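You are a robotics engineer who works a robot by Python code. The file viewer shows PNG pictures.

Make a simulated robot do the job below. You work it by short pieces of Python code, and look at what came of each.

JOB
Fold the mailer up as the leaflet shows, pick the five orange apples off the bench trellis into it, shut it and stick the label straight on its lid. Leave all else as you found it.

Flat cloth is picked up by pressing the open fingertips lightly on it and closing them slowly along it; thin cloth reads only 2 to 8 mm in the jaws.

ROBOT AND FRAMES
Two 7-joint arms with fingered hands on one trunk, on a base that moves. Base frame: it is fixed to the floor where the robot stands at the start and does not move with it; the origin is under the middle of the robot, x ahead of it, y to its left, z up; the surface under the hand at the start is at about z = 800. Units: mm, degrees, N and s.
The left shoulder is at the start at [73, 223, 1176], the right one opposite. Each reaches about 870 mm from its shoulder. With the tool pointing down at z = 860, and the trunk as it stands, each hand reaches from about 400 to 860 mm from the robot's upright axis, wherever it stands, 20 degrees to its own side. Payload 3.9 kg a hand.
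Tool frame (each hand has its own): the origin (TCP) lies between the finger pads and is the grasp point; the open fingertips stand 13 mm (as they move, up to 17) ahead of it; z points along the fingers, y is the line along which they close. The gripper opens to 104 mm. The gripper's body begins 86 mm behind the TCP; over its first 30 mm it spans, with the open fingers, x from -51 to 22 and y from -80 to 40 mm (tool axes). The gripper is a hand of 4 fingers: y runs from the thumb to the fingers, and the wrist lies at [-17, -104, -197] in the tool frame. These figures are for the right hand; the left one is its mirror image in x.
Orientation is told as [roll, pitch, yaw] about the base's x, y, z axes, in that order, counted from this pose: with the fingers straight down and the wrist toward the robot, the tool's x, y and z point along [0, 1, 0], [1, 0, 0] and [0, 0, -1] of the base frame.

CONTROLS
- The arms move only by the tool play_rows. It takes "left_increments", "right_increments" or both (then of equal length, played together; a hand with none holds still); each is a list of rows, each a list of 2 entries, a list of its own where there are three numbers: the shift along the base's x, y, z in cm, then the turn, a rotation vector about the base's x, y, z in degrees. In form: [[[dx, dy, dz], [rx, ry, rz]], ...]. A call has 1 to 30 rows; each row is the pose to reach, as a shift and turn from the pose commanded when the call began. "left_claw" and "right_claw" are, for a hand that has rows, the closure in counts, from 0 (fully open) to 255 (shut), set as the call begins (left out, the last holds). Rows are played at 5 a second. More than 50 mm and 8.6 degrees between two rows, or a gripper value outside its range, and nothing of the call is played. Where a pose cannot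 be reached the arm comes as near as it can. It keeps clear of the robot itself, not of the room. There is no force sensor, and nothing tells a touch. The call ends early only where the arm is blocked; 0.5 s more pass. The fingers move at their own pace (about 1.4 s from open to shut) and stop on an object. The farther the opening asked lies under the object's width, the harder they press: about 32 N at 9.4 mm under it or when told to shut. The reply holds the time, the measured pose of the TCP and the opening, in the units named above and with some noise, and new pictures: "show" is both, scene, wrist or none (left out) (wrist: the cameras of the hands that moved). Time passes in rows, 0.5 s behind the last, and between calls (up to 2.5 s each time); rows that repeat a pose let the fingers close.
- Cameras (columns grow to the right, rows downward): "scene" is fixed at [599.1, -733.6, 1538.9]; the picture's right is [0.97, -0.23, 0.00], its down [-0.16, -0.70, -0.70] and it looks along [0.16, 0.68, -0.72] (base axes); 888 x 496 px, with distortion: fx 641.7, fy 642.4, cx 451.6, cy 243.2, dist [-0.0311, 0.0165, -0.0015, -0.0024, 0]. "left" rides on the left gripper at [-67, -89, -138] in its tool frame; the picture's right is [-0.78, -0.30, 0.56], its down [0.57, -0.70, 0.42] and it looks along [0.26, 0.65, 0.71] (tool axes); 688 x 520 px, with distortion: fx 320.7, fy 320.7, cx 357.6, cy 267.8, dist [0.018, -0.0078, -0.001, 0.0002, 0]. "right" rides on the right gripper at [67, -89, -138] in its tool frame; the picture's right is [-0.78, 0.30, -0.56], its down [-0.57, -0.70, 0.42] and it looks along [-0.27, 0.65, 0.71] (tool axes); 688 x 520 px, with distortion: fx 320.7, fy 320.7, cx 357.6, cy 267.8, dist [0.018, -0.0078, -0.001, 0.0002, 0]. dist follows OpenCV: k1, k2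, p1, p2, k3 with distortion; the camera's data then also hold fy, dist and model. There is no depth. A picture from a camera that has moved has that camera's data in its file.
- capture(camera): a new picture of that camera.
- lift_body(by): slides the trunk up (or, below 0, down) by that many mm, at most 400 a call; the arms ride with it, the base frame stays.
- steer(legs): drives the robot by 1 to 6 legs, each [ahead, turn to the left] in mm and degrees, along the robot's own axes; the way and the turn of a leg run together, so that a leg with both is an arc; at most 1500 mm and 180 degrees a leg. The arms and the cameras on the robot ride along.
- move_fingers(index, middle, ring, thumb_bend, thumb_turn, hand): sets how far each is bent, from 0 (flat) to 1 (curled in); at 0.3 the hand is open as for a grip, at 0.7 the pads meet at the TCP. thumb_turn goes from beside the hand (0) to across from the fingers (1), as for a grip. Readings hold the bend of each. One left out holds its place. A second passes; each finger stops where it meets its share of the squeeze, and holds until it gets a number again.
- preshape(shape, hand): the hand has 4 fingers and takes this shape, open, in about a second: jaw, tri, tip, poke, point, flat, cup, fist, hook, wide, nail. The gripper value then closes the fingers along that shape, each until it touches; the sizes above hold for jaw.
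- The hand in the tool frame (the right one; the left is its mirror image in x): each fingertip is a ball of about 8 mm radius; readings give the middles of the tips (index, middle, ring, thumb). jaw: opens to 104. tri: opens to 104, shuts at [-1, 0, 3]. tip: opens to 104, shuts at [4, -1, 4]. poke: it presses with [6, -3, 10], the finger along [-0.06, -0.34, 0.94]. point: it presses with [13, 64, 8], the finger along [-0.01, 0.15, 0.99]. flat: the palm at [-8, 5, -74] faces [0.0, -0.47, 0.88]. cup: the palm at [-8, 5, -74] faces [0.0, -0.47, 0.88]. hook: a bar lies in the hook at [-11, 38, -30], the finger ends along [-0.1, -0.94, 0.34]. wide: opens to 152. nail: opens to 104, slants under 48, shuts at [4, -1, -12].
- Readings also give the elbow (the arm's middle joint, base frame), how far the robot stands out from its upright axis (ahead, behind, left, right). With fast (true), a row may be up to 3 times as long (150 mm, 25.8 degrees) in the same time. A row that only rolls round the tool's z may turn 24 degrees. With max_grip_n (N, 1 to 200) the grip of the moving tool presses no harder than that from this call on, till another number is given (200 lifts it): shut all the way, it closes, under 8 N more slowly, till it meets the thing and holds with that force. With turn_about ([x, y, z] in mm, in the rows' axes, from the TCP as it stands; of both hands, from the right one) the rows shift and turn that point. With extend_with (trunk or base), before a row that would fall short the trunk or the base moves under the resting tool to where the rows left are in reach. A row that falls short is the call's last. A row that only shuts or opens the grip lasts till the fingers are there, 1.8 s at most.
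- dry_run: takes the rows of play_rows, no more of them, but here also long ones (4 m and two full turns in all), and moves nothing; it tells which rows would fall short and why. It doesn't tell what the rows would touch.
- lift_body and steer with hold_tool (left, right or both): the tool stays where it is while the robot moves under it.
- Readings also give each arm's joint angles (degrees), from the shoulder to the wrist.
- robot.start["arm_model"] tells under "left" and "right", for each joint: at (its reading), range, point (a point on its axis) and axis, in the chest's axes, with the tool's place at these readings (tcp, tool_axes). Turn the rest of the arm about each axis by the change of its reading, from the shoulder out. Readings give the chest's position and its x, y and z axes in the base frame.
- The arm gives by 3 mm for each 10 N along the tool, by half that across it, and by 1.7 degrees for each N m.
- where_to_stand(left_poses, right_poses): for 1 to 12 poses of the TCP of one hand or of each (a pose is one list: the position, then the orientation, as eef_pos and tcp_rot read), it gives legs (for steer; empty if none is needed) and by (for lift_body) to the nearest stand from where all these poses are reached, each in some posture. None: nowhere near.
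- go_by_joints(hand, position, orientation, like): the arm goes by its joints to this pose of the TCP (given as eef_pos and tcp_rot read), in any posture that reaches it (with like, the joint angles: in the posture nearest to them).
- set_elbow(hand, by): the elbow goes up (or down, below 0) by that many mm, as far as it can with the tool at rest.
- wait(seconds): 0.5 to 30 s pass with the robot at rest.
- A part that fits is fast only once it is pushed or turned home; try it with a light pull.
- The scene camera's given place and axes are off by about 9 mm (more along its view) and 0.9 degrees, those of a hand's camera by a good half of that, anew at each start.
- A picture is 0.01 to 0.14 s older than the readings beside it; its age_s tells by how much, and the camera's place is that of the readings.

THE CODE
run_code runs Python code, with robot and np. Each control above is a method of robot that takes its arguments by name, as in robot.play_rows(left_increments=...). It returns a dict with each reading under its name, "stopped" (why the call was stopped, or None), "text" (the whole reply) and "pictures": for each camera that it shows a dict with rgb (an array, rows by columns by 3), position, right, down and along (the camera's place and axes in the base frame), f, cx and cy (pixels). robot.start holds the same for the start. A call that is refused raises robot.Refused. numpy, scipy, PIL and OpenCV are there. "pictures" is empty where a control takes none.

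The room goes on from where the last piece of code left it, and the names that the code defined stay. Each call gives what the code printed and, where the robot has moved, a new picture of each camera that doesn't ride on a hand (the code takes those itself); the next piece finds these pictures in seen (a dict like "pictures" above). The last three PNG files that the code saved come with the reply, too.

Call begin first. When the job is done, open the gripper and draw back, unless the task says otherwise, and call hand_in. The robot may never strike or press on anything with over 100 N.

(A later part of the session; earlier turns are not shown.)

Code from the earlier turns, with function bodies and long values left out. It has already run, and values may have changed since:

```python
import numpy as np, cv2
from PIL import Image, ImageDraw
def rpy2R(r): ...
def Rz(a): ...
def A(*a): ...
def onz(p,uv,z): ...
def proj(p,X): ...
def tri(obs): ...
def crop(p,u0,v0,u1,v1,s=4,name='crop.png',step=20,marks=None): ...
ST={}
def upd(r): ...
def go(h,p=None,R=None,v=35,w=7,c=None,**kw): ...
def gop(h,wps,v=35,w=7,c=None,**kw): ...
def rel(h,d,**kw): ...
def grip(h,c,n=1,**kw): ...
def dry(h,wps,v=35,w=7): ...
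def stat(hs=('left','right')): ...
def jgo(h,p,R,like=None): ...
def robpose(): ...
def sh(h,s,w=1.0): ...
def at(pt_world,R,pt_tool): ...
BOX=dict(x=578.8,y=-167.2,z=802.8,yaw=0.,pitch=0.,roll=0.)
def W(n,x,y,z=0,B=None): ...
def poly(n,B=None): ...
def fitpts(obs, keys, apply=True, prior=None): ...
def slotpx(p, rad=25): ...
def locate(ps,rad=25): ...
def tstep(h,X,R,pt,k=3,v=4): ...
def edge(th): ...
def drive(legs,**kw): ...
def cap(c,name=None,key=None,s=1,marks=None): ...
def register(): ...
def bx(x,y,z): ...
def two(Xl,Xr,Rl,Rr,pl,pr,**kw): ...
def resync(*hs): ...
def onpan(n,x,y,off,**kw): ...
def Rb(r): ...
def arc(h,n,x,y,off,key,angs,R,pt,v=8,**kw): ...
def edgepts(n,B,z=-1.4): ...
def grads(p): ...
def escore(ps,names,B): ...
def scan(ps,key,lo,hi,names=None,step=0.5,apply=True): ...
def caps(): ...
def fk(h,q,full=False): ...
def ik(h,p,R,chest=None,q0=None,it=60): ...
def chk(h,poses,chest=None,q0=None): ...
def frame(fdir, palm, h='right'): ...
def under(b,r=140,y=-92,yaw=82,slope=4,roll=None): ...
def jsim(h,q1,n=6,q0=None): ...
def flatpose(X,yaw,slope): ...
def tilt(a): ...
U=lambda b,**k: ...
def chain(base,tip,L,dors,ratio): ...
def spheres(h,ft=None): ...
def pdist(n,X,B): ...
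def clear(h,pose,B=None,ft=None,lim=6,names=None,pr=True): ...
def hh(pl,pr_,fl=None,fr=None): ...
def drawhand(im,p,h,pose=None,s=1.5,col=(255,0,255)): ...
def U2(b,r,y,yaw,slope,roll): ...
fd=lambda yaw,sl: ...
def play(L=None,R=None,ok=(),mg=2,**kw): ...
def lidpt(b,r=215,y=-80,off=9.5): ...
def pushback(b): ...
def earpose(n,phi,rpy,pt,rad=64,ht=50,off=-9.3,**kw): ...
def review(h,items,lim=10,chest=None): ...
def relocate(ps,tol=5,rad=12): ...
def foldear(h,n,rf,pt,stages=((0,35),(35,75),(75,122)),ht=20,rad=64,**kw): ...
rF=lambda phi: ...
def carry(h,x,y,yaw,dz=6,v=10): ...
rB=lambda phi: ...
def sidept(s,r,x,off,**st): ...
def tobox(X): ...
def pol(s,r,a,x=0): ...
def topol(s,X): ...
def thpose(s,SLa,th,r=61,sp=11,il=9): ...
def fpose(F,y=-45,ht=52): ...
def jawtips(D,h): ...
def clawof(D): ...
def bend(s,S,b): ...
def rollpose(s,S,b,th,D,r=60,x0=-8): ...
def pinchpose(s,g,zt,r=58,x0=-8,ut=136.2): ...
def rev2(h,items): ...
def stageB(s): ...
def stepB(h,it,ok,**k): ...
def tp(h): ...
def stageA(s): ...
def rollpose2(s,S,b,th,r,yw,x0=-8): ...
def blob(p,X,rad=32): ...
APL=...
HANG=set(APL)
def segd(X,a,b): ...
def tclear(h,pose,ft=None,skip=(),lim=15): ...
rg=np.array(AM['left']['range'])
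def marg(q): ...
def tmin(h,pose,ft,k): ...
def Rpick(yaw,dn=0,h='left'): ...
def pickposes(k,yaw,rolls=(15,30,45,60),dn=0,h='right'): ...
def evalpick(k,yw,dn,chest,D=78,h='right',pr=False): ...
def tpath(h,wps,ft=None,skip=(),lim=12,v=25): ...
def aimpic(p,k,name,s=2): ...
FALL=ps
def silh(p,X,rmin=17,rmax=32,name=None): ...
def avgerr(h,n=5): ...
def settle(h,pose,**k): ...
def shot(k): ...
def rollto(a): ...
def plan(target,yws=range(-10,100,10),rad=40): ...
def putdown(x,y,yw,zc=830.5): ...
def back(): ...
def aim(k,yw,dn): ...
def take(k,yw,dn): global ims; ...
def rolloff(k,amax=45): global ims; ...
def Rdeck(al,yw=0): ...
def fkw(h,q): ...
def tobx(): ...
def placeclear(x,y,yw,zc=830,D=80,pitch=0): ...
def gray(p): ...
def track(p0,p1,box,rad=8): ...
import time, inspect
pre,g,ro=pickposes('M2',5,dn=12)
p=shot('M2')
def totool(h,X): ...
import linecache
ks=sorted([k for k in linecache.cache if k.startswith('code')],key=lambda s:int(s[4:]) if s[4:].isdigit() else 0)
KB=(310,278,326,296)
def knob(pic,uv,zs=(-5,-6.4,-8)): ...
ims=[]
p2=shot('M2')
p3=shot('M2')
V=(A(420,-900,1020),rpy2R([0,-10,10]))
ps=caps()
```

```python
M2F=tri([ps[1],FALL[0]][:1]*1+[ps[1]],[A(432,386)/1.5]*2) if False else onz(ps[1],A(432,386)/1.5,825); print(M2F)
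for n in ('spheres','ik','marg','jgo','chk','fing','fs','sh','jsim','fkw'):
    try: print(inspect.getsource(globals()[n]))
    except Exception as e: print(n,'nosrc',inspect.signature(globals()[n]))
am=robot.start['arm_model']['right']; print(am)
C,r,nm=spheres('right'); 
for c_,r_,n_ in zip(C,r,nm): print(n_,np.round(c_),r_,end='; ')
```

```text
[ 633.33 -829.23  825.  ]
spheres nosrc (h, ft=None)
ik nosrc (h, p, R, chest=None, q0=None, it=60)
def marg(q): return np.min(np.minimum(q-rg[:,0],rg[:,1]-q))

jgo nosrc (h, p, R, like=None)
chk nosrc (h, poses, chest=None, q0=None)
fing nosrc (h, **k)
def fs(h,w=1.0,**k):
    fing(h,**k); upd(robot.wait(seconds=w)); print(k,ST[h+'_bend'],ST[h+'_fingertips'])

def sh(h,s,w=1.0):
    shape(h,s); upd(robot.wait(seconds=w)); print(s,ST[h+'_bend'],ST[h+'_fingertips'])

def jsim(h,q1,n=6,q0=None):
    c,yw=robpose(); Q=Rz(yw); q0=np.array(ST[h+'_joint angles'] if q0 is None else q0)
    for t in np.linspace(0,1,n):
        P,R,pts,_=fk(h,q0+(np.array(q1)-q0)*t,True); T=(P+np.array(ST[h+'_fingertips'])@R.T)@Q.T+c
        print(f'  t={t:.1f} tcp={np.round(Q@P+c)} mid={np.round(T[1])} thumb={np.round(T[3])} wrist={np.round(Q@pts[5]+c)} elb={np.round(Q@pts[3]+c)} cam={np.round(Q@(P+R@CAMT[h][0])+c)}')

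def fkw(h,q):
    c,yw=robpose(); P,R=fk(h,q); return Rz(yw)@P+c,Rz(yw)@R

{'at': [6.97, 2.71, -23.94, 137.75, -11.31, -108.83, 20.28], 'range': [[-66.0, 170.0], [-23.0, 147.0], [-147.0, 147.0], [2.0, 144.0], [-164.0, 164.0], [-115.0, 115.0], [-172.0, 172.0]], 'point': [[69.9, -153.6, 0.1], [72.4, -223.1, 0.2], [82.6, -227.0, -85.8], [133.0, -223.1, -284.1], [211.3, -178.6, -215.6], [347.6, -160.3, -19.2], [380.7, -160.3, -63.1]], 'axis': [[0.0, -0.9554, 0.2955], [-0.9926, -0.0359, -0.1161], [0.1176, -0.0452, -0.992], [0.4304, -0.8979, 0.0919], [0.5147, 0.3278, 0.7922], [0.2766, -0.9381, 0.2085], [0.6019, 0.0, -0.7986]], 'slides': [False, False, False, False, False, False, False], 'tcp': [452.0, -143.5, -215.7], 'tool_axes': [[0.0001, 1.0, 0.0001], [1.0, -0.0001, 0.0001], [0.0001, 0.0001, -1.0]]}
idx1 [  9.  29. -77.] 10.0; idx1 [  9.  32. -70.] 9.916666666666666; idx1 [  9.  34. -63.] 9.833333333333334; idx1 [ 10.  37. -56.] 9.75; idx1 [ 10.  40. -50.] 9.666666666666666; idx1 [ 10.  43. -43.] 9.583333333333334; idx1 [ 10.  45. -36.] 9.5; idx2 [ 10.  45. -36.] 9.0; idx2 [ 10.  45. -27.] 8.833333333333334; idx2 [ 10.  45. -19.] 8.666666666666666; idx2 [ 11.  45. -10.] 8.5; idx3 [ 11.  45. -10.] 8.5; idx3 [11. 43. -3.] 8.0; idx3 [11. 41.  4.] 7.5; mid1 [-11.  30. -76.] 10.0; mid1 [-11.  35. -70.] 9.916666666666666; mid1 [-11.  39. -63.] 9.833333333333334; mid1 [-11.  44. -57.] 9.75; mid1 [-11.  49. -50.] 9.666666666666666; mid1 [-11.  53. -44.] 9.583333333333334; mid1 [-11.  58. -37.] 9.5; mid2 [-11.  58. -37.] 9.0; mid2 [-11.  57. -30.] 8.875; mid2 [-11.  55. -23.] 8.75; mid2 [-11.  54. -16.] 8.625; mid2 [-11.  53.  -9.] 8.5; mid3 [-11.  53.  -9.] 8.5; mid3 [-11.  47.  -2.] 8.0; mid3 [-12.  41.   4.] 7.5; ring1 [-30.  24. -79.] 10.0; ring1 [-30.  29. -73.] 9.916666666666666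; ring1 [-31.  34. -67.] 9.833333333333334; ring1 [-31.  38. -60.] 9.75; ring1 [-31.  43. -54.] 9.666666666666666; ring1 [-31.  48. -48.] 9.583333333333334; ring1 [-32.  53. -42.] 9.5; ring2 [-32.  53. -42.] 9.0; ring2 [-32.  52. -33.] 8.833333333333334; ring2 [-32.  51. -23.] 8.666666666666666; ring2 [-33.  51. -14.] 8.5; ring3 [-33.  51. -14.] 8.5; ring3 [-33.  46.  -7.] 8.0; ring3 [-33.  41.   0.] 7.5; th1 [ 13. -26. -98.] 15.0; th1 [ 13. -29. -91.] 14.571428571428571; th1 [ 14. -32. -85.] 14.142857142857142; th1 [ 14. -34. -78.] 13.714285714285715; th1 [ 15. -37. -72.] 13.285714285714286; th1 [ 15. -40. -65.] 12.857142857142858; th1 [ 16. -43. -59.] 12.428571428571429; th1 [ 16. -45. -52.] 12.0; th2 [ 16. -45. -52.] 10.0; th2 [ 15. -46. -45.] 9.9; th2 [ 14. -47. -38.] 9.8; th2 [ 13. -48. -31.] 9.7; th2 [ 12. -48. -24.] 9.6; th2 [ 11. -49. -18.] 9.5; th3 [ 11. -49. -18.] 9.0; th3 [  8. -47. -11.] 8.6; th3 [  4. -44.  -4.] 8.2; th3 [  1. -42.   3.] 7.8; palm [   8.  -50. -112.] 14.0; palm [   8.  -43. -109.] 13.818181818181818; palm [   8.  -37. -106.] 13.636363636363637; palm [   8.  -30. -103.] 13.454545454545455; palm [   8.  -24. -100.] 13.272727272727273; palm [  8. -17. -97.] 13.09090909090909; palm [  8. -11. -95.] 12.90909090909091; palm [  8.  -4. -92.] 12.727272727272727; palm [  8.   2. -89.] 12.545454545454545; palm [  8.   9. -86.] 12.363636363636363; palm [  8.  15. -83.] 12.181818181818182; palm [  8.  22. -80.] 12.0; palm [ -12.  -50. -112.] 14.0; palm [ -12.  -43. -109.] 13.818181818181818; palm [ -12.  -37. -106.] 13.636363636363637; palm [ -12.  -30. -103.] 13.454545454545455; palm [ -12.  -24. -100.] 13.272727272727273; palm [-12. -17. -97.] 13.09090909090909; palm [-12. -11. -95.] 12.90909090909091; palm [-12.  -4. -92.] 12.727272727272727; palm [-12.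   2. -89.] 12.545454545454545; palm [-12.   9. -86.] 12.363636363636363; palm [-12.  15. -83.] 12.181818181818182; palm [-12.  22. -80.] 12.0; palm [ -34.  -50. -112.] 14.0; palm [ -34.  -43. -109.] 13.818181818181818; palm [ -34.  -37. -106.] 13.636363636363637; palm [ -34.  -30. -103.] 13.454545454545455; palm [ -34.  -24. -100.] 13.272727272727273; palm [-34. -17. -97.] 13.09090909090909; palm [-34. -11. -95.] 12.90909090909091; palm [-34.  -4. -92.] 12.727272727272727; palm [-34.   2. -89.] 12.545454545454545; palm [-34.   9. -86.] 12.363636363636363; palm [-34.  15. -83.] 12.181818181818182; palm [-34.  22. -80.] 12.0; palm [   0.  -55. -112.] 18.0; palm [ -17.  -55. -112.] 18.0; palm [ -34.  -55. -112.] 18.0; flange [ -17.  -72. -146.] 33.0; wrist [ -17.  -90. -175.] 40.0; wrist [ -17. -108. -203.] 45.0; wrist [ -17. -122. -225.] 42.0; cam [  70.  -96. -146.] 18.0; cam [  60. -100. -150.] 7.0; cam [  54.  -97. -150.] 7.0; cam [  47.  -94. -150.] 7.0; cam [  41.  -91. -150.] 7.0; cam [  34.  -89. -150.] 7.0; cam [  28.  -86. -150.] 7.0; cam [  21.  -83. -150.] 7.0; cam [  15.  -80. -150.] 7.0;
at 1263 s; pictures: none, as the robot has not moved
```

```python
APL['M2']=A(632,-828.5,825)
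def tri_tips(D):
    T=jawtips(D,'right'); T[2]=A(-30,-7,-54); return T
GP=A(-4,0,0)
for yw in (0,15,30,45):
  for dn in (28,35,42,50):
    R=Rpick(yw,dn,'right'); g=at(APL['M2'],R,GP); q,e,a,el,wr=ik('right',*g)
    print(yw,dn,round(e),round(marg(q)),np.round(q).astype(int),np.round(el).astype(int),tclear('right',g,tri_tips(86),lim=45))
```

```text
0 28 449 1 [-65 146  51 107  32 -91 171] [  202 -1020  1418] table:ring1=8 B1:th1=21 postL:th2=32
0 35 432 1 [-65 146  50 105  36 -85 171] [  202 -1020  1418] table:mid3=9 B1:th1=14 postL:th2=32
0 42 416 1 [-65 146  49 104  40 -80 171] [  202 -1020  1417] B1:th1=5 table:mid3=9 postL:cam=21 wire953:cam=36
0 50 399 1 [-65 146  48 101  45 -73 171] [  202 -1021  1417] B1:th1=-6 postL:cam=-0 table:mid3=10 wire953:cam=22
15 28 451 1 [-65 146  49 109  19 -87 171] [  202 -1021  1417] table:ring1=8 B1:th1=25 postL:th2=38
15 35 432 1 [-65 146  48 107  22 -81 171] [  202 -1021  1417] table:mid3=9 B1:th1=19 postL:th2=37
15 42 414 1 [-65 146  47 105  26 -75 171] [  202 -1021  1417] table:mid3=9 B1:th1=11 postL:th2=36
15 50 396 1 [-65 146  46 103  32 -69 171] [  202 -1022  1416] B1:th1=1 table:mid3=10 postL:cam=26 wire953:cam=41
30 28 448 1 [-65 146  46 108   4 -81 171] [  202 -1022  1416] table:ring1=8 B1:th1=31
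30 35 429 1 [-65 146  45 107   7 -74 171] [  202 -1022  1416] table:mid3=9 B1:th1=24
30 42 410 1 [-65 146  45 105  11 -68 171] [  202 -1022  1416] table:mid3=9 B1:th1=17 postL:th2=44
30 50 390 1 [-65 146  44 103  17 -62 171] [  202 -1022  1415] B1:th1=8 table:mid3=10 postL:th2=42
45 28 442 1 [-65 146  43 105 -13 -71 171] [  202 -1023  1415] table:ring1=8 B1:th1=37
45 35 424 1 [-65 146  43 104 -10 -64 171] [  202 -1023  1415] table:mid3=9 B1:th1=30
45 42 406 1 [-65 146  43 102  -5 -58 171] [  202 -1023  1415] table:mid3=9 B1:th1=23
45 50 386 1 [-65 146  42 101   1 -52 171] [  201 -1023  1415] table:mid3=10 B1:th1=15 wire953:palm=43
at 1263 s; pictures: none, as the robot has not moved
```

```python
rng=np.random.default_rng(0)
def ikall(h,pose,chest=None,n=24,top=3):
    S=[]
    for i in range(n):
        q0=rg[:,0]+(rg[:,1]-rg[:,0])*rng.uniform(.15,.85,7); q0[:4]=A(0,35,-10,100)+rng.normal(0,20,4)
        q,e,a,el,wr=ik(h,*pose,chest=chest,q0=q0)
        if e<1 and a<.5: S.append((marg(q),q,el))
    S.sort(key=lambda s:-s[0]); o=[]
    for s in S:
        if all(np.abs(s[1]-t[1]).max()>45 for t in o): o.append(s)
    return o[:top]
def prs(S): return ' | '.join(f'm{s[0]:.0f} {np.round(s[1]).astype(int).tolist()} el{np.round(s[2]).astype(int).tolist()}' for s in S)
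print(robpose(),ST['trunk travel left (down, up)'])
g=at(APL['M2'],Rpick(30,33,'right'),GP); t0=time.time()
print(prs(ikall('right',g)),time.time()-t0)
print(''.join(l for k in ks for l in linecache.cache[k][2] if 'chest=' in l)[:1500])
```

```text
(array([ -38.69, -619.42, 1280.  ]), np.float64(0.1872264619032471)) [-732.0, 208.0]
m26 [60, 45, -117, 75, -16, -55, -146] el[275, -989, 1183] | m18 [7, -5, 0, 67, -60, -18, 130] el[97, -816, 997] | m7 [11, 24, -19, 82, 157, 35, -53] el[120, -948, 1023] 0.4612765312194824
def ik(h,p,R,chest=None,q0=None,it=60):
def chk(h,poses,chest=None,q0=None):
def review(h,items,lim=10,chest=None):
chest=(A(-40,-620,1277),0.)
at 1263 s; pictures: none, as the robot has not moved
```

```python
Rg=Rpick(30,33,'right'); g=at(APL['M2'],Rg,GP)
far=(g[0]-Rg[:,2]*220+A(0,0,30),Rg)
q,e,a,el,wr=ik('right',*far,q0=A(7,-5,0,67,-60,-18,130)); print(far[0],np.round(q),e,el)
jsim('right',q)
print(dry('right',[far,(g[0]-Rg[:,2]*90,Rg),g])[:300])
```

```text
[ 474.1  -919.66  978.18] [-25.  14.  -8. 126. -17. -40. 100.] 2.0495186137532011e-13 [ -69.95 -905.52 1014.01]
  t=0.0 tcp=[ 420. -900. 1018.] mid=[ 463. -904. 1021.] thumb=[ 380. -906. 1008.] wrist=[ 288. -940. 1193.] elb=[   34. -1124.  1347.] cam=[ 298. -853. 1138.]
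  t=0.2 tcp=[ 438. -944. 1030.] mid=[ 477. -959. 1037.] thumb=[ 399. -938. 1015.] wrist=[ 276. -976. 1181.] elb=[  -22. -1129.  1275.] cam=[ 314. -887. 1144.]
  t=0.4 tcp=[ 445. -973. 1025.] mid=[ 479. -998. 1032.] thumb=[ 410. -956. 1008.] wrist=[ 264. -993. 1155.] elb=[  -62. -1106.  1196.] cam=[ 323. -910. 1139.]
  t=0.6 tcp=[ 449. -980. 1009.] mid=[  477. -1012.  1012.] thumb=[ 420. -954.  994.] wrist=[ 257. -989. 1122.] elb=[  -84. -1058.  1120.] cam=[ 332. -918. 1127.]
  t=0.8 tcp=[ 458. -962.  989.] mid=[ 480. -998.  986.] thumb=[ 434. -928.  980.] wrist=[ 259. -962. 1090.] elb=[ -85. -989. 1056.] cam=[ 344. -908. 1114.]
  t=1.0 tcp=[ 474. -920.  978.] mid=[ 492. -957.  966.] thumb=[ 456. -882.  977.] wrist=[ 271. -916. 1071.] elb=[ -70. -906. 1014.] cam=[ 361. -882. 1110.]
every row is in reach
right fingertips at the last pose, as now bent (base frame): [[916.0, -580.0, 834.0], [909.0, -589.0, 816.0], [899.0, -601.0, 800.0], [848.0, -532.0, 826.0]]
at 1263 s; pictures: scene
```

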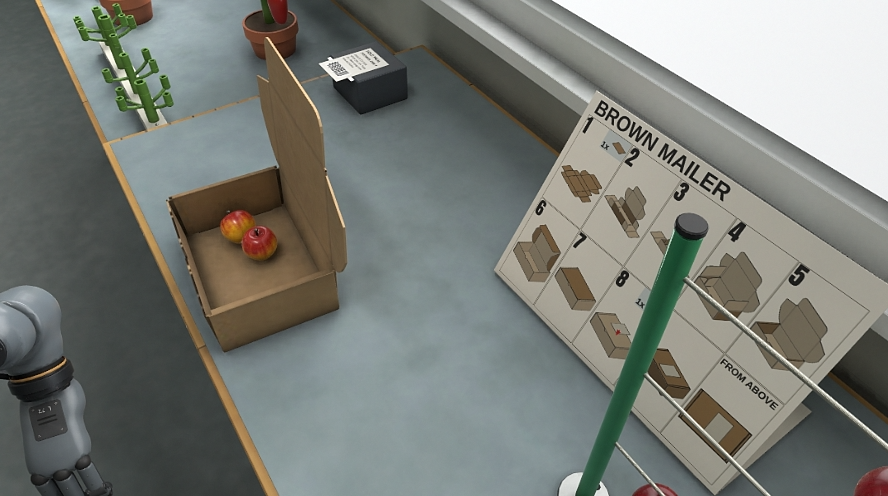

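```python
jgo('right',*far,like=list(q))
sh('right','tri',1.0); grip('right',85,n=3,quiet=True); print(ST['right_fingertips'])
pre=(g[0]-Rg[:,2]*85,Rg); print(tpath('right',[pre,g],lim=24))
V0=cap('right'); go('right',*pre,v=15); upd(robot.wait(seconds=.6)); V1=cap('right')
Image.fromarray(np.hstack([silh(p,APL['M2']) for p in (V0,V1)]+[silh(V1,APL['B1'])])).resize((1440,480)).save('a.png')
Image.fromarray(V1['rgb']).resize((1032,780)).save('b.png')
```

```text
R p=[ 472.97 -918.24  977.9 ] rpy=[ 56.9  -0.1 -60.3] err=[-1.13  1.42 -0.28] aerr=0.3 gap=64.9 j=[-24, 13, -8, 126, -17, -41, 99] elb=[-70, -900, 1012] t=1266.4
tri [0.3, 0.3, 0.95, 0.36, 0.97] [[11.9, 59.0, 3.6], [-10.8, 58.4, 5.6], [-29.9, -7.7, -54.2], [-0.5, -60.1, 0.8]]
[[11.8, 41.8, 4.6], [-11.3, 41.2, 3.6], [-29.9, -7.7, -54.2], [-0.4, -42.6, 2.9]]
[(9, 'table:mid3=21'), (10, 'table:mid3=9')]
  R p=[ 571.95 -862.64  873.6 ] rpy=[ 56.9  -0.2 -60.1] err=[-0.2   0.41 -1.05] aerr=0.2 gap=68.5 j=[-6, 13, -16, 91, -40, -31, 128] elb=[27, -900, 995] t=1272.4
at 1273 s; pictures: scene, a.png, b.png
```

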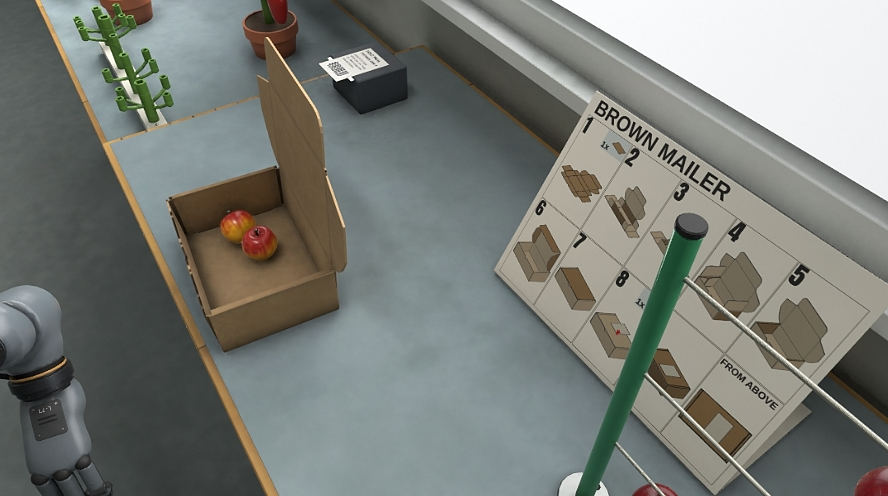

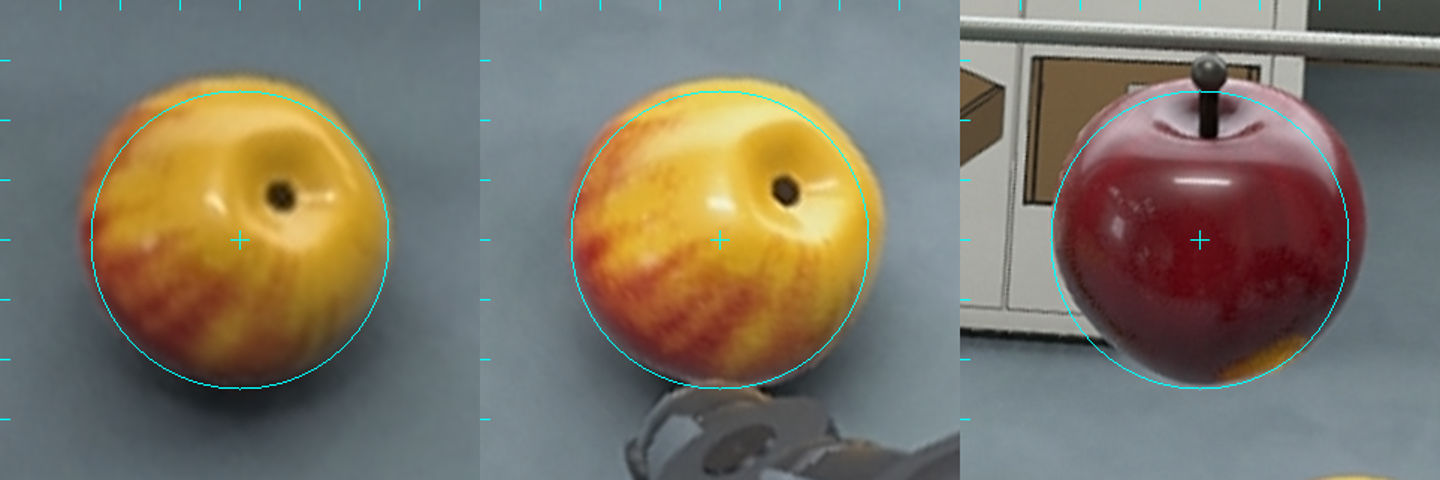

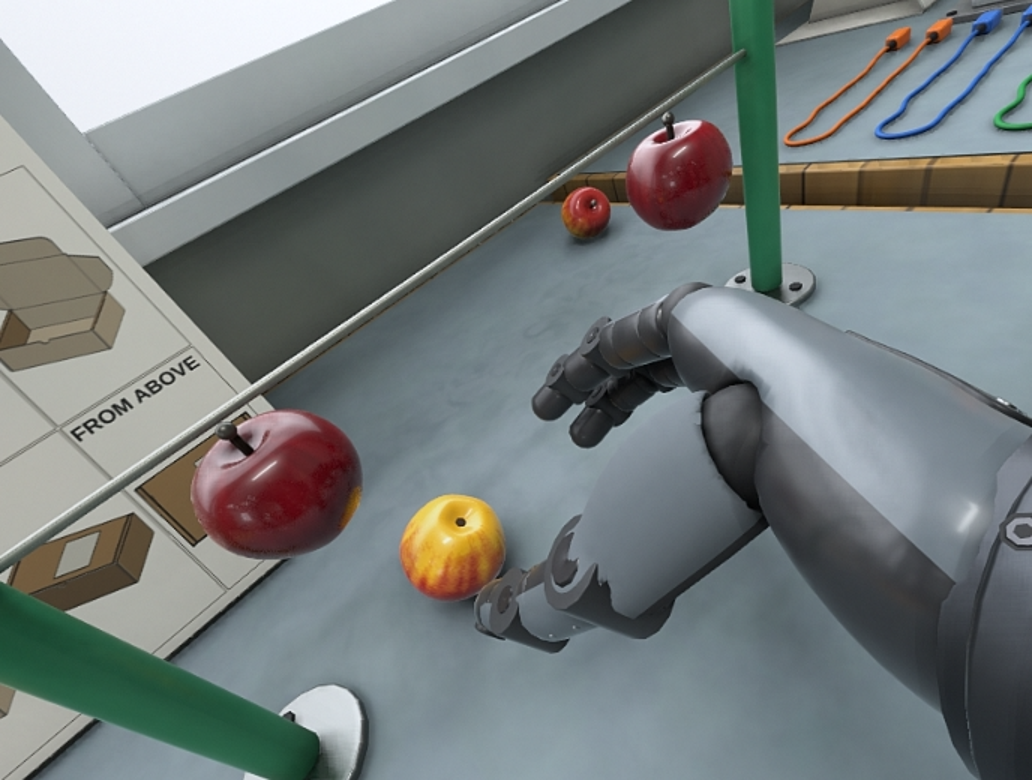

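```python
APL['M2']=A(633.5,-829,825.5); GP=A(-2,0,-2); g=at(APL['M2'],Rg,GP); print(tclear('right',g,lim=40))
go('right',g[0]-Rg[:,2]*25,Rg,v=10,quiet=True); go('right',*g,v=5); ims=[]; shot('M2')
grip('right',255,n=6,max_grip_n=7,quiet=True); shot('M2')
if 36<ST['right_finger_gap']<56:
    rel('right',-Rg[:,2]*15,v=4,quiet=True); shot('M2')
Image.fromarray(np.hstack(ims)).save('a.png')
```

```text
table:mid3=7 B1:th1=27
  R p=[ 634.77 -828.04  824.5 ] rpy=[ 56.9  -0.2 -60. ] err=[-1.12 -0.43 -1.59] aerr=0.2 gap=68.5 j=[9, 11, -18, 66, -56, -26, 148] elb=[106, -887, 1003] t=1277.0
68.5 [[11.8, 41.8, 4.6], [-10.2, 42.8, 4.1], [-29.9, -7.7, -54.2], [-0.4, -42.6, 2.9]] [0.44, 0.43, 0.95, 0.43, 0.99] [-1.12 -0.43 -1.59]
43.0 [[9.3, 27.7, 5.4], [-11.2, 29.0, 4.4], [-30.0, -7.3, -61.7], [0.0, -32.9, 2.7]] [0.55, 0.54, 1.0, 0.53, 1.0] [-1.06 -0.55 -1.69]
42.6 [[9.3, 27.7, 5.4], [-11.2, 29.0, 4.4], [-29.8, -4.7, -64.0], [0.0, -32.9, 2.7]] [0.55, 0.54, 1.0, 0.53, 1.0] [-0.16  0.22 -0.06]
at 1280 s; pictures: scene, a.png
```

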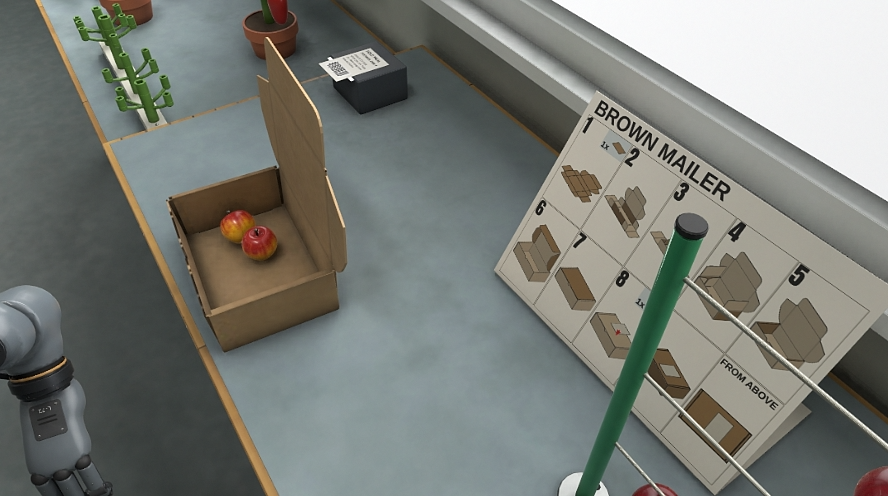

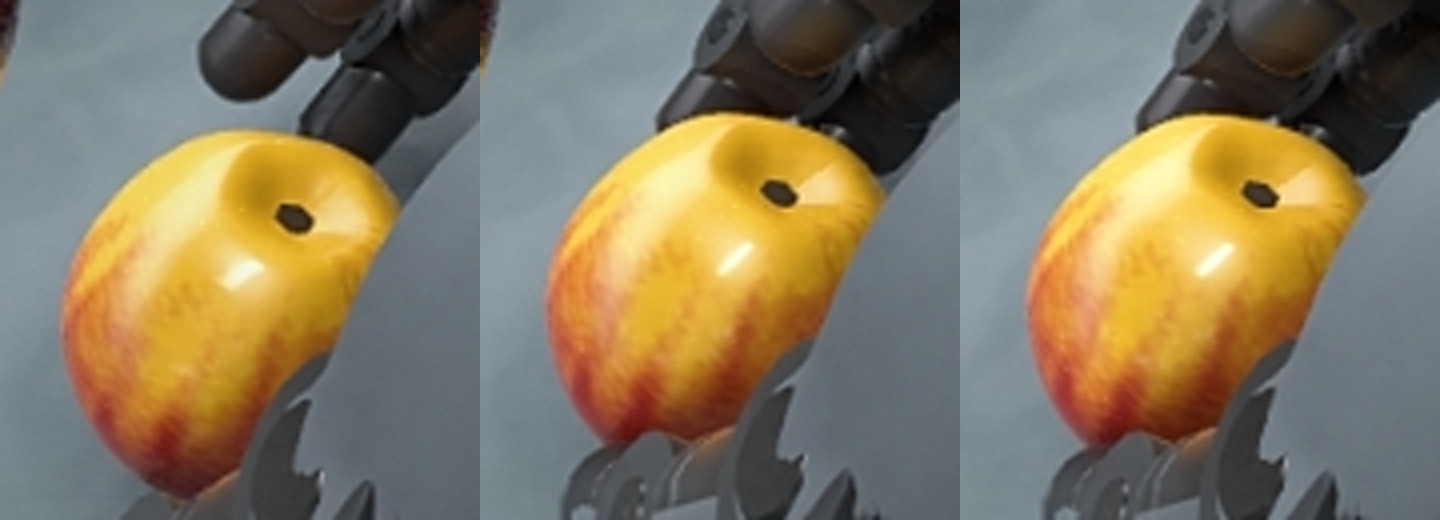

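```python
gop('right',[(g[0]-Rg[:,2]*110,Rg),far],v=15,quiet=True)
CAR=(A(430,-880,1010),rpy2R([0,-10,-5]))
print(tpath('right',[CAR],lim=15),dry('right',[CAR])[:100])
go('right',*CAR,v=15,w=5); ims=[]; shot('M2')
tobx(); shot('M2'); stat()
GP=A(-2,0,-2)
ps=caps(); Image.fromarray(ps[1]['rgb']).resize((1032,780)).save('a.png')
pl=plan((16,-40),rad=45)
```

```text
[] every row is in reach
right fingertips at the last pose, as now bent (base frame): [[729.0, -664.0, 
  R p=[ 430.99 -880.08 1009.1 ] rpy=[-0.1 -9.9 -5. ] err=[ 0.99 -0.08 -0.9 ] aerr=0.1 gap=42.4 j=[-4, 85, -27, 143, 14, -60, 80] elb=[49, -1128, 1236] t=1287.5
42.4 [[9.3, 27.7, 5.4], [-11.2, 28.3, 4.1], [-30.0, -4.0, -63.6], [0.0, -32.9, 2.7]] [0.55, 0.54, 1.0, 0.53, 1.0] [ 0.99 -0.08 -0.9 ]
robot (array([ -38.95, -619.86, 1278.6 ]), np.float64(49.10729548429494))
robot (array([  11.95, -559.53, 1279.4 ]), np.float64(49.060388193857975))
42.3 [[9.3, 27.7, 5.4], [-11.2, 28.3, 4.1], [-30.0, -4.0, -63.6], [0.0, -32.9, 2.7]] [0.55, 0.54, 1.0, 0.53, 1.0] [0. 0. 0.]
  L p=[ -92.74 -240.48  729.6 ] rpy=[  0.    4.8 -51.4] err=[0. 0. 0.] aerr=0.0 gap=42.7 j=[-28, 75, -36, 123, 76, -40, -84] elb=[-359, -235, 1198] t=1295.4
  R p=[ 423.57 -237.92  959.1 ] rpy=[ 0.2  0.1 19.8] err=[0. 0. 0.] aerr=0.0 gap=42.3 j=[32, 37, -57, 118, 10, -104, 94] elb=[445, -616, 1086] t=1295.4
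plan [ 13.5  19.  -52.   50.    7.7   7.7  22.9] [ 26.  45. -64. 105.   6. -65.  80.]
at 1295 s; pictures: scene, a.png
```

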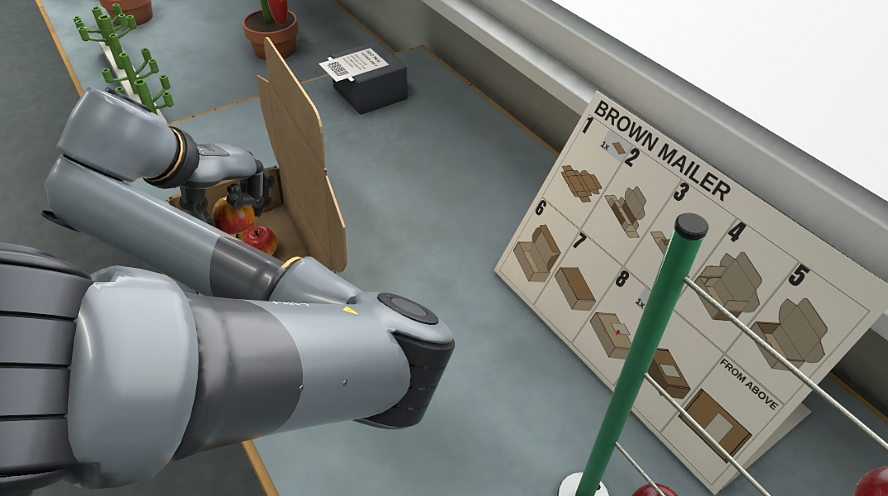

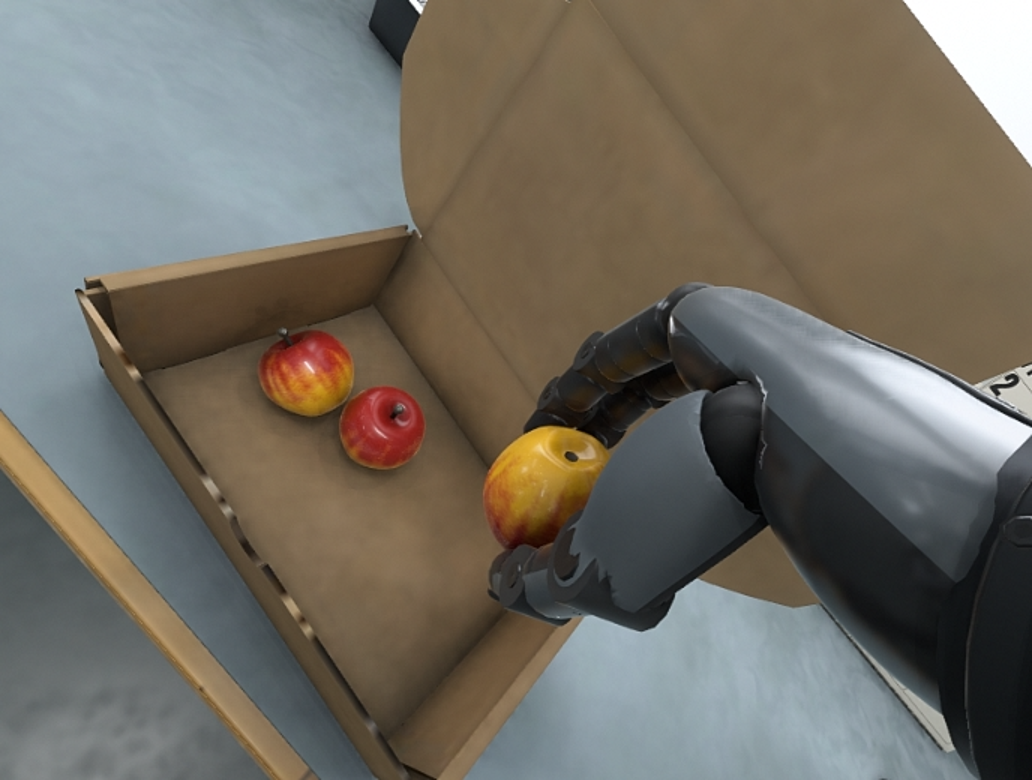

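```python
pl=plan((30,-78),rad=16,yws=range(-20,130,10)); pl2=plan((42,-35),rad=16,yws=range(-20,130,10))
```

```text
plan [ 13.   14.  -76.   40.    6.8  33.2  46.8] [ 23.  44. -63. 108.   2. -73.  88.]
plan [  7.3  26.  -51.   60.    3.1   4.5  22.5] [ 27.  49. -64. 105.  10. -56.  71.]
at 1295 s; pictures: none, as the robot has not moved
```

```python
pose=placeclear(14,-76,40,831)[0]; up=(pose[0]+Rz(BOX['yaw'])@A(-4,0,105),pose[1])
go('right',*up,v=20,quiet=True)
gop('right',[(pose[0]+A(0,0,50),pose[1]),(pose[0]+A(0,0,10),pose[1])],v=12,quiet=True)
go('right',*pose,v=3); ims=[]; shot('M2')
for c in (135,120,100): grip('right',c,n=2,quiet=True,ok='all'); print(ST['right_finger_gap'])
upd(robot.wait(seconds=.7))
gop('right',[(pose[0]+A(0,0,50),pose[1]),up],v=10,quiet=True,mg=0,max_grip_n=200)
upd(robot.wait(seconds=1)); ps=caps(); crop(ps[1],0,0,688,520,1.5,'a.png',50)
```

```text
R p=[ 449.67 -262.1   828.5 ] rpy=[-0.2  0.  34.2] err=[ 0.04  1.99 -0.5 ] aerr=0.4 gap=42.0 j=[22, 44, -63, 108, 2, -74, 87] elb=[435, -674, 1079] t=1300.1
42.0 [[9.3, 27.7, 5.4], [-11.2, 28.3, 4.1], [-30.0, -4.0, -63.6], [0.0, -32.9, 2.7]] [0.55, 0.54, 1.0, 0.53, 1.0] [ 0.04  1.99 -0.5 ]
49.2
53.3
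62.7
at 1307 s; pictures: scene, a.png
```

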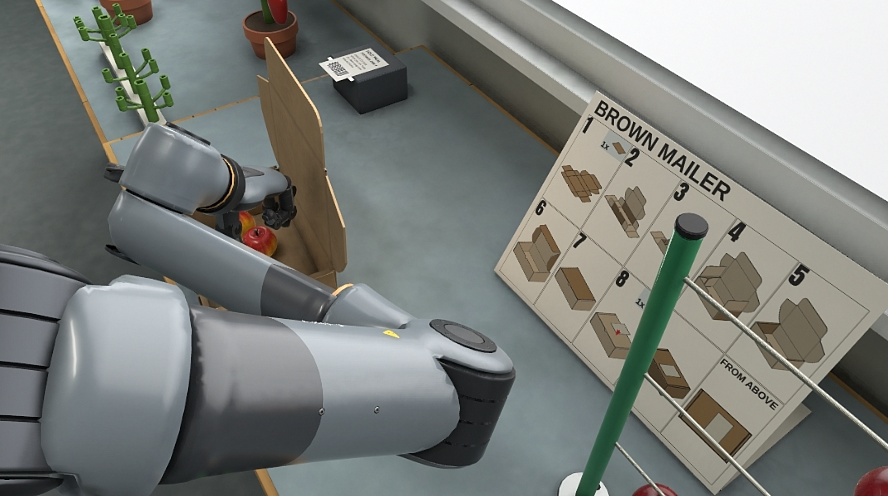

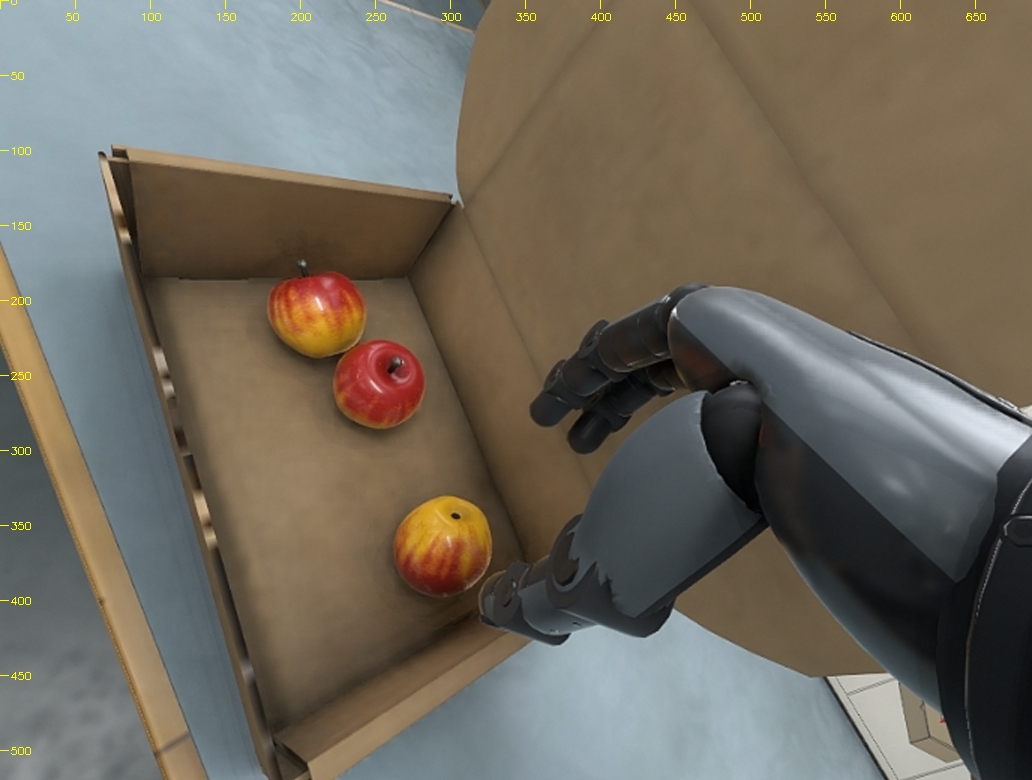

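```python
INB=[tuple(tobox(onz(ps[1],A(*uv)/1.5,827))[:2]) for uv in ((317,313),(379,383),(442,546))]; print(np.round(INB))
def Rcup(th,yaw,h='right'):
    t=np.radians(th); z=A(np.cos(t),0,np.sin(t)); y=A(np.sin(t),0,-np.cos(t)); return Rz(yaw)@np.array([np.cross(y,z),y,z]).T
CP=A(-13,22,-28)
for ch in (A(-40,-620,1280),A(-40,-620,1400),A(-40,-850,1280),A(-40,-850,1400),A(-40,-1000,1300)):
  for th,yw in ((25,-30),(25,-10),(25,10),(40,-30),(40,0)):
    pose=at(APL['T3'],Rcup(th,yw),CP); print(ch,th,yw,prs(ikall('right',pose,chest=(ch,0.),n=14,top=2)))
```

```text
[[ -3.  76.]
 [ 17.  26.]
 [ 17. -74.]]
[ -40. -620. 1280.] 25 -30 m40 [18, 48, -20, 104, -19, -63, -108] el[139, -1046, 1100] | m35 [47, 82, -68, 109, -4, -66, -72] el[161, -1107, 1272]
[ -40. -620. 1280.] 25 -10 m37 [21, 84, -40, 107, -14, -37, -76] el[105, -1124, 1250] | m9 [9, 43, 13, 104, -155, 41, 18] el[101, -1043, 1081]
[ -40. -620. 1280.] 25 10 m54 [6, 66, -3, 90, -89, 17, -25] el[81, -1106, 1167] | m49 [48, 98, -64, 93, -107, -8, 26] el[108, -1121, 1331]
[ -40. -620. 1280.] 40 -30 m48 [12, 27, -7, 96, -51, -44, -106] el[121, -967, 1032] | m42 [39, 76, -64, 102, -27, -69, -63] el[163, -1102, 1234]
[ -40. -620. 1280.] 40 0 m51 [5, 33, 14, 93, -111, 15, -36] el[85, -1007, 1046] | m51 [4, 59, -10, 93, -66, -11, -55] el[76, -1088, 1130]
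[ -40. -620. 1400.] 25 -30 m53 [10, 30, -15, 90, -40, -47, -104] el[109, -979, 1155] | m49 [32, 67, -61, 95, -21, -63, -67] el[161, -1088, 1304]
[ -40. -620. 1400.] 25 -10 m51 [10, 62, -32, 93, -36, -30, -75] el[96, -1089, 1259] | m50 [47, 82, -85, 94, -39, -41, -40] el[155, -1109, 1384]
[ -40. -620. 1400.] 25 10 m63 [4, 46, -3, 81, -72, 15, -64] el[76, -1048, 1198] | m59 [33, 84, -59, 82, -105, -17, 14] el[130, -1118, 1375]
[ -40. -620. 1400.] 40 -30 m61 [15, 47, -34, 82, -57, -54, -67] el[125, -1038, 1205] | m34 [6, 18, 5, 100, 130, 32, 63] el[91, -933, 1130]
[ -40. -620. 1400.] 40 0 m65 [11, 64, -31, 79, -98, -26, -14] el[100, -1093, 1268] | m39 [5, 16, 11, 81, -54, 13, -111] el[84, -926, 1126]
[ -40. -850. 1280.] 25 -30 m36 [29, 13, -31, 96, -45, -79, -115] el[201, -1106, 1043] | m21 [23, -2, -8, 112, 133, 70, 35] el[169, -1047, 1023]
[ -40. -850. 1280.] 25 -10 m34 [25, 31, -34, 110, -25, -66, -116] el[182, -1198, 1062] | m2 [107, 60, -112, 112, -162, 69, 117] el[272, -1218, 1413]
[ -40. -850. 1280.] 25 10 m29 [57, 76, -77, 115, -17, -43, -72] el[199, -1318, 1271] | m6 [16, 23, 1, 112, -158, 47, 5] el[141, -1180, 1032]
[ -40. -850. 1280.] 40 -30 m38 [30, 22, -40, 92, -54, -77, -98] el[204, -1150, 1056] | m27 [19, 4, -16, 110, 120, 61, 50] el[155, -1077, 1016]
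[ -40. -850. 1280.] 40 0 m39 [16, 32, -30, 105, -45, -39, -104] el[139, -1207, 1045] | m4 [8, -19, 14, 108, -156, 24, -42] el[96, -984, 1011]
[ -40. -850. 1400.] 25 -30 m41 [24, 18, -40, 85, -48, -74, -96] el[177, -1131, 1153] | m24 [15, 1, -14, 102, 127, 61, 52] el[132, -1064, 1127]
[ -40. -850. 1400.] 25 -10 m47 [22, 35, -45, 97, -37, -57, -95] el[160, -1214, 1179] | m9 [10, 15, -12, 108, 155, 46, 40] el[112, -1139, 1128]
[ -40. -850. 1400.] 25 10 m44 [20, 49, -46, 100, -34, -32, -90] el[146, -1270, 1218] | m17 [5, -3, 9, 99, -147, 31, -36] el[85, -1063, 1115]
[ -40. -850. 1400.] 40 -30 m42 [25, 20, -45, 77, -63, -73, -80] el[182, -1143, 1159] | m31 [16, 8, -24, 97, 111, 61, 72] el[138, -1098, 1130]
[ -40. -850. 1400.] 40 0 m54 [23, 44, -50, 90, -64, -45, -64] el[159, -1248, 1203] | m28 [13, 34, -26, 107, 136, 36, 76] el[122, -1221, 1166]
[  -40. -1000.  1300.] 25 -30 m29 [115, 16, -117, 76, -128, 86, 123] el[316, -1150, 1422] | m23 [42, 0, -43, 76, -48, -88, -103] el[238, -1175, 1094]
[  -40. -1000.  1300.] 25 -10 m39 [39, 17, -50, 94, -33, -76, -106] el[238, -1261, 1092] | m20 [117, 27, -118, 94, -144, 74, 127] el[313, -1202, 1448]
[  -40. -1000.  1300.] 25 10 m39 [37, 32, -51, 105, -20, -56, -109] el[228, -1334, 1110]
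[  -40. -1000.  1300.] 40 -30 m28 [43, 5, -52, 71, -56, -87, -92] el[246, -1197, 1098] | m22 [114, 7, -125, 72, -134, 93, 131] el[311, -1112, 1399]
[  -40. -1000.  1300.] 40 0 m47 [33, 24, -52, 93, -50, -58, -92] el[216, -1300, 1085] | m24 [20, 8, -24, 108, 140, 45, 47] el[158, -1242, 1038]
at 1307 s; pictures: none, as the robot has not moved
```

```python
back(); sh('right','jaw',1.2); grip('right',0,n=3,quiet=True); print(ST['right_fingertips'],ST['right_bend'])
C,r,nm=spheres('right'); nm=np.array(nm)
for n in ('idx1','idx2','idx3','mid1','mid2','mid3','ring1','ring2','ring3'): print(n,np.round(C[nm==n][[0,-1]]).tolist())
def restpos(th,C=C,r=r,ra=25.5):
    gdir=A(0,np.cos(np.radians(th)),-np.sin(np.radians(th))); G=np.array(np.meshgrid(np.arange(-30,6,1.),np.arange(0,45,.5),np.arange(-55,-10,1.))).reshape(3,-1).T
    ok=np.ones(len(G),bool)
    for c_,r_ in zip(C,r): ok&=np.linalg.norm(G-c_,axis=1)>r_+ra
    G=G[ok]; s=G@gdir; o=[]
    for x in range(-30,6,5): m=G[:,0]==x; i=s[m].argmax(); o.append((G[m][i].tolist(),round(s[m][i],1)))
    return o
print(restpos(30))
for th,yw in ((30,-15),(20,-15),(40,-15)):
    R=Rcup(th,yw)
    for cp in ((-13,8,60),(-13,8,10),(-13,8,-28),(-13,24,-28),(-13,32,-28)):
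        print(th,cp,tclear('right',at(APL['T3'],R,A(*cp)),lim=25))
```

```text
robot (array([ -38.88, -618.5 , 1279.1 ]), np.float64(49.04763846898665))
robot (array([ -40.06, -618.5 , 1280.2 ]), np.float64(-0.5739488211336159))
jaw [0.3, 0.3, 0.3, 0.3, 0.98] [[12.2, 58.8, 2.8], [-10.7, 59.9, 4.2], [-35.0, 60.0, 0.4], [0.1, -59.9, 0.5]]
[[12.2, 58.8, 2.8], [-10.7, 59.9, 4.2], [-35.0, 60.0, 0.4], [0.1, -59.9, 0.5]] [0.3, 0.3, 0.3, 0.3, 0.98]
idx1 [[9.0, 29.0, -77.0], [11.0, 45.0, -35.0]]
idx2 [[11.0, 45.0, -35.0], [12.0, 54.0, -11.0]]
idx3 [[12.0, 54.0, -11.0], [12.0, 59.0, 3.0]]
mid1 [[-11.0, 30.0, -76.0], [-11.0, 62.0, -41.0]]
mid2 [[-11.0, 62.0, -41.0], [-11.0, 66.0, -12.0]]
mid3 [[-11.0, 66.0, -12.0], [-11.0, 60.0, 4.0]]
ring1 [[-30.0, 24.0, -79.0], [-33.0, 55.0, -44.0]]
ring2 [[-33.0, 55.0, -44.0], [-34.0, 62.0, -17.0]]
ring3 [[-34.0, 62.0, -17.0], [-35.0, 60.0, 0.0]]
[([-30.0, 23.5, -26.0], np.float64(33.4)), ([-25.0, 24.5, -26.0], np.float64(34.2)), ([-20.0, 26.5, -26.0], np.float64(35.9)), ([-15.0, 18.5, -36.0], np.float64(34.0)), ([-10.0, 10.0, -44.0], np.float64(30.7)), ([-5.0, 5.5, -47.0], np.float64(28.3)), ([0.0, 3.5, -48.0], np.float64(27.0)), ([5.0, 3.0, -47.0], np.float64(26.1))]
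30 (-13, 8, 60) wire1073:ring3=13
30 (-13, 8, 10) wire1073:mid2=7 T3:mid3=20
30 (-13, 8, -28) T3:idx1=9 wire1073:mid1=21
30 (-13, 24, -28) T3:idx1=-2
30 (-13, 32, -28) T3:idx1=-7
20 (-13, 8, 60) 
20 (-13, 8, 10) wire1073:mid2=12 T3:mid3=20
20 (-13, 8, -28) T3:idx1=9 wire1073:mid1=17
20 (-13, 24, -28) T3:idx1=-2
20 (-13, 32, -28) T3:idx1=-7
40 (-13, 8, 60) wire1073:ring3=-0
40 (-13, 8, 10) wire1073:mid1=-1 T3:mid3=20
40 (-13, 8, -28) T3:idx1=9 wire1073:mid1=23
40 (-13, 24, -28) T3:idx1=-2
40 (-13, 32, -28) T3:idx1=-7
at 1319 s; pictures: scene
```

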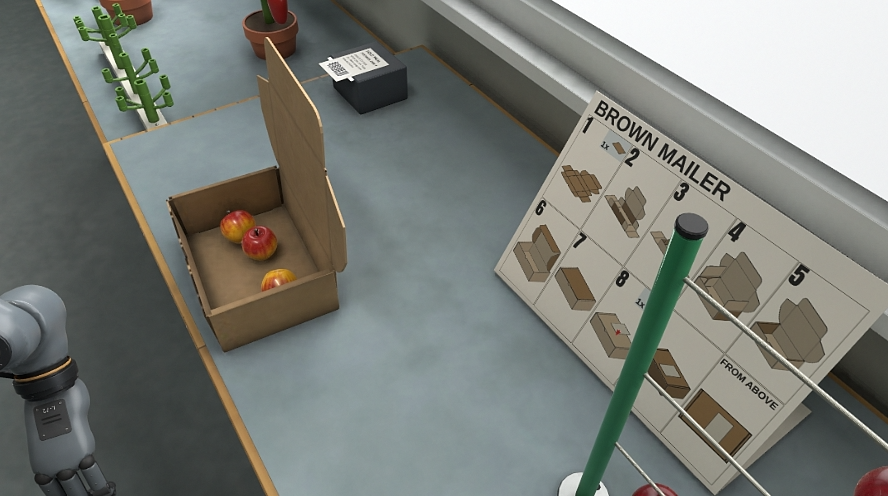

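```python
sc=cap('scene'); print(sc['position'],sc['along'])
tgt=(A(440,-700,1230),Rcup(25,20)); S=ikall('right',tgt,n=20); print(prs(S))
q=[s for s in S if s[1][6]<0][0][1]; jsim('right',q,8); print(proj(sc,tgt[0]))
```

```text
[ 319.93 -885.61 1523.76] [ 0.4   0.58 -0.71]

Traceback (most recent call last):
  File "code208", line 3, in <module>
    q=[s for s in S if s[1][6]<0][0][1]; jsim('right',q,8); print(proj(sc,tgt[0]))
      ~~~~~~~~~~~~~~~~~~~~~~~~~~~^^^
IndexError: list index out of range
at 1319 s; pictures: none, as the robot has not moved
```

```python
for P,yw in ((A(500,-740,1150),10),(A(500,-740,1150),25),(A(480,-720,1100),15),(A(520,-620,1180),25),(A(480,-800,1150),0),(A(480,-800,1150),15)):
    tgt=(P,Rcup(25,yw)); print(P,yw,proj(sc,P),prs(ikall('right',tgt,n=16,top=2)),tclear('right',tgt,lim=100))
```

```text
[ 500. -740. 1150.] 10 [[547.23 402.05]] m11 [7, 44, -44, 133, -31, -55, -114] el[80, -1026, 1061] | m1 [-22, -22, -31, 134, -18, -43, 167] el[-37, -717, 1026] postL:mid3=77 wire1073:idx3=88
[ 500. -740. 1150.] 25 [[547.23 402.05]] m14 [-11, 11, -1, 130, -141, 45, -24] el[0, -897, 996] | m10 [21, 75, -55, 134, -32, -37, -83] el[112, -1111, 1200] postL:idx3=75 wire1073:idx3=87
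[ 480. -720. 1100.] 15 [[499.51 431.04]] m15 [-1, 42, -46, 129, -40, -44, -110] el[43, -1020, 1051] | m11 [-27, -12, -11, 130, -153, 35, -40] el[-70, -773, 1014] postL:idx3=94
[ 520. -620. 1180.] 25 [[470.58 248.59]] m16 [32, 44, -59, 128, -19, -55, -109] el[192, -1011, 1104] | m1 [-10, -22, -36, 127, -14, -51, 167] el[12, -718, 1018] 
[ 480. -800. 1150.] 0 [[585.04 492.59]] m7 [1, 49, -41, 137, -35, -62, -107] el[54, -1047, 1075] 
[ 480. -800. 1150.] 15 [[585.04 492.59]] m8 [-19, 4, 4, 136, -144, 45, -26] el[-42, -862, 998] | m6 [2, 75, -40, 138, -33, -42, -86] el[55, -1117, 1187]
at 1319 s; pictures: none, as the robot has not moved
```

```python
drive([[-90,0]])
tgt=(A(470,-650,1200),Rcup(25,22)); S=ikall('right',tgt,n=20); print(prs(S),proj(sc,tgt[0]))
q=[s for s in S if s[1][6]<-50][0][1]; jsim('right',q,8)
print(prs(ikall('right',at(APL['T3'],Rcup(25,-15),CP),n=12)))
```

```text
robot (array([-126.09, -618.05, 1280.7 ]), np.float64(-0.5304073486101544))
m18 [34, 47, -54, 126, -13, -54, -110] el[115, -1020, 1122] | m1 [0, -22, -27, 124, -12, -55, 169] el[-30, -721, 1018] [[435.63 284.26]]
  t=0.0 tcp=[ 321. -868. 1011.] mid=[ 379. -886. 1017.] thumb=[ 263. -860. 1000.] wrist=[ 184. -866. 1186.] elb=[ -102. -1004.  1043.] cam=[ 220. -786. 1131.]
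  t=0.1 tcp=[ 350. -847. 1025.] mid=[ 409. -841. 1037.] thumb=[ 294. -863. 1012.] wrist=[ 200. -842. 1190.] elb=[  -67. -1010.  1044.] cam=[ 214. -775. 1113.]
  t=0.3 tcp=[ 380. -826. 1046.] mid=[ 433. -798. 1057.] thumb=[ 334. -863. 1038.] wrist=[ 214. -818. 1195.] elb=[  -33. -1014.  1048.] cam=[ 218. -778. 1100.]
  t=0.4 tcp=[ 409. -802. 1074.] mid=[ 450. -757. 1076.] thumb=[ 377. -852. 1077.] wrist=[ 225. -795. 1199.] elb=[    0. -1017.  1056.] cam=[ 234. -790. 1096.]
  t=0.6 tcp=[ 436. -772. 1106.] mid=[ 464. -720. 1094.] thumb=[ 415. -825. 1127.] wrist=[ 235. -772. 1203.] elb=[   32. -1019.  1068.] cam=[ 261. -803. 1108.]
  t=0.7 tcp=[ 456. -736. 1141.] mid=[ 476. -686. 1112.] thumb=[ 442. -780. 1179.] wrist=[ 243. -752. 1207.] elb=[   62. -1020.  1083.] cam=[ 294. -808. 1136.]
  t=0.9 tcp=[ 467. -694. 1174.] mid=[ 485. -656. 1130.] thumb=[ 452. -723. 1224.] wrist=[ 250. -733. 1209.] elb=[   90. -1021.  1101.] cam=[ 324. -798. 1177.]
  t=1.0 tcp=[ 470. -650. 1200.] mid=[ 493. -629. 1147.] thumb=[ 447. -659. 1254.] wrist=[ 258. -718. 1212.] elb=[  115. -1020.  1122.] cam=[ 344. -773. 1222.]
m57 [32, 58, -34, 87, -7, -39, -103] el[92, -1064, 1160] | m56 [63, 77, -83, 88, -10, -38, -64] el[110, -1088, 1289]
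at 1321 s; pictures: scene
```

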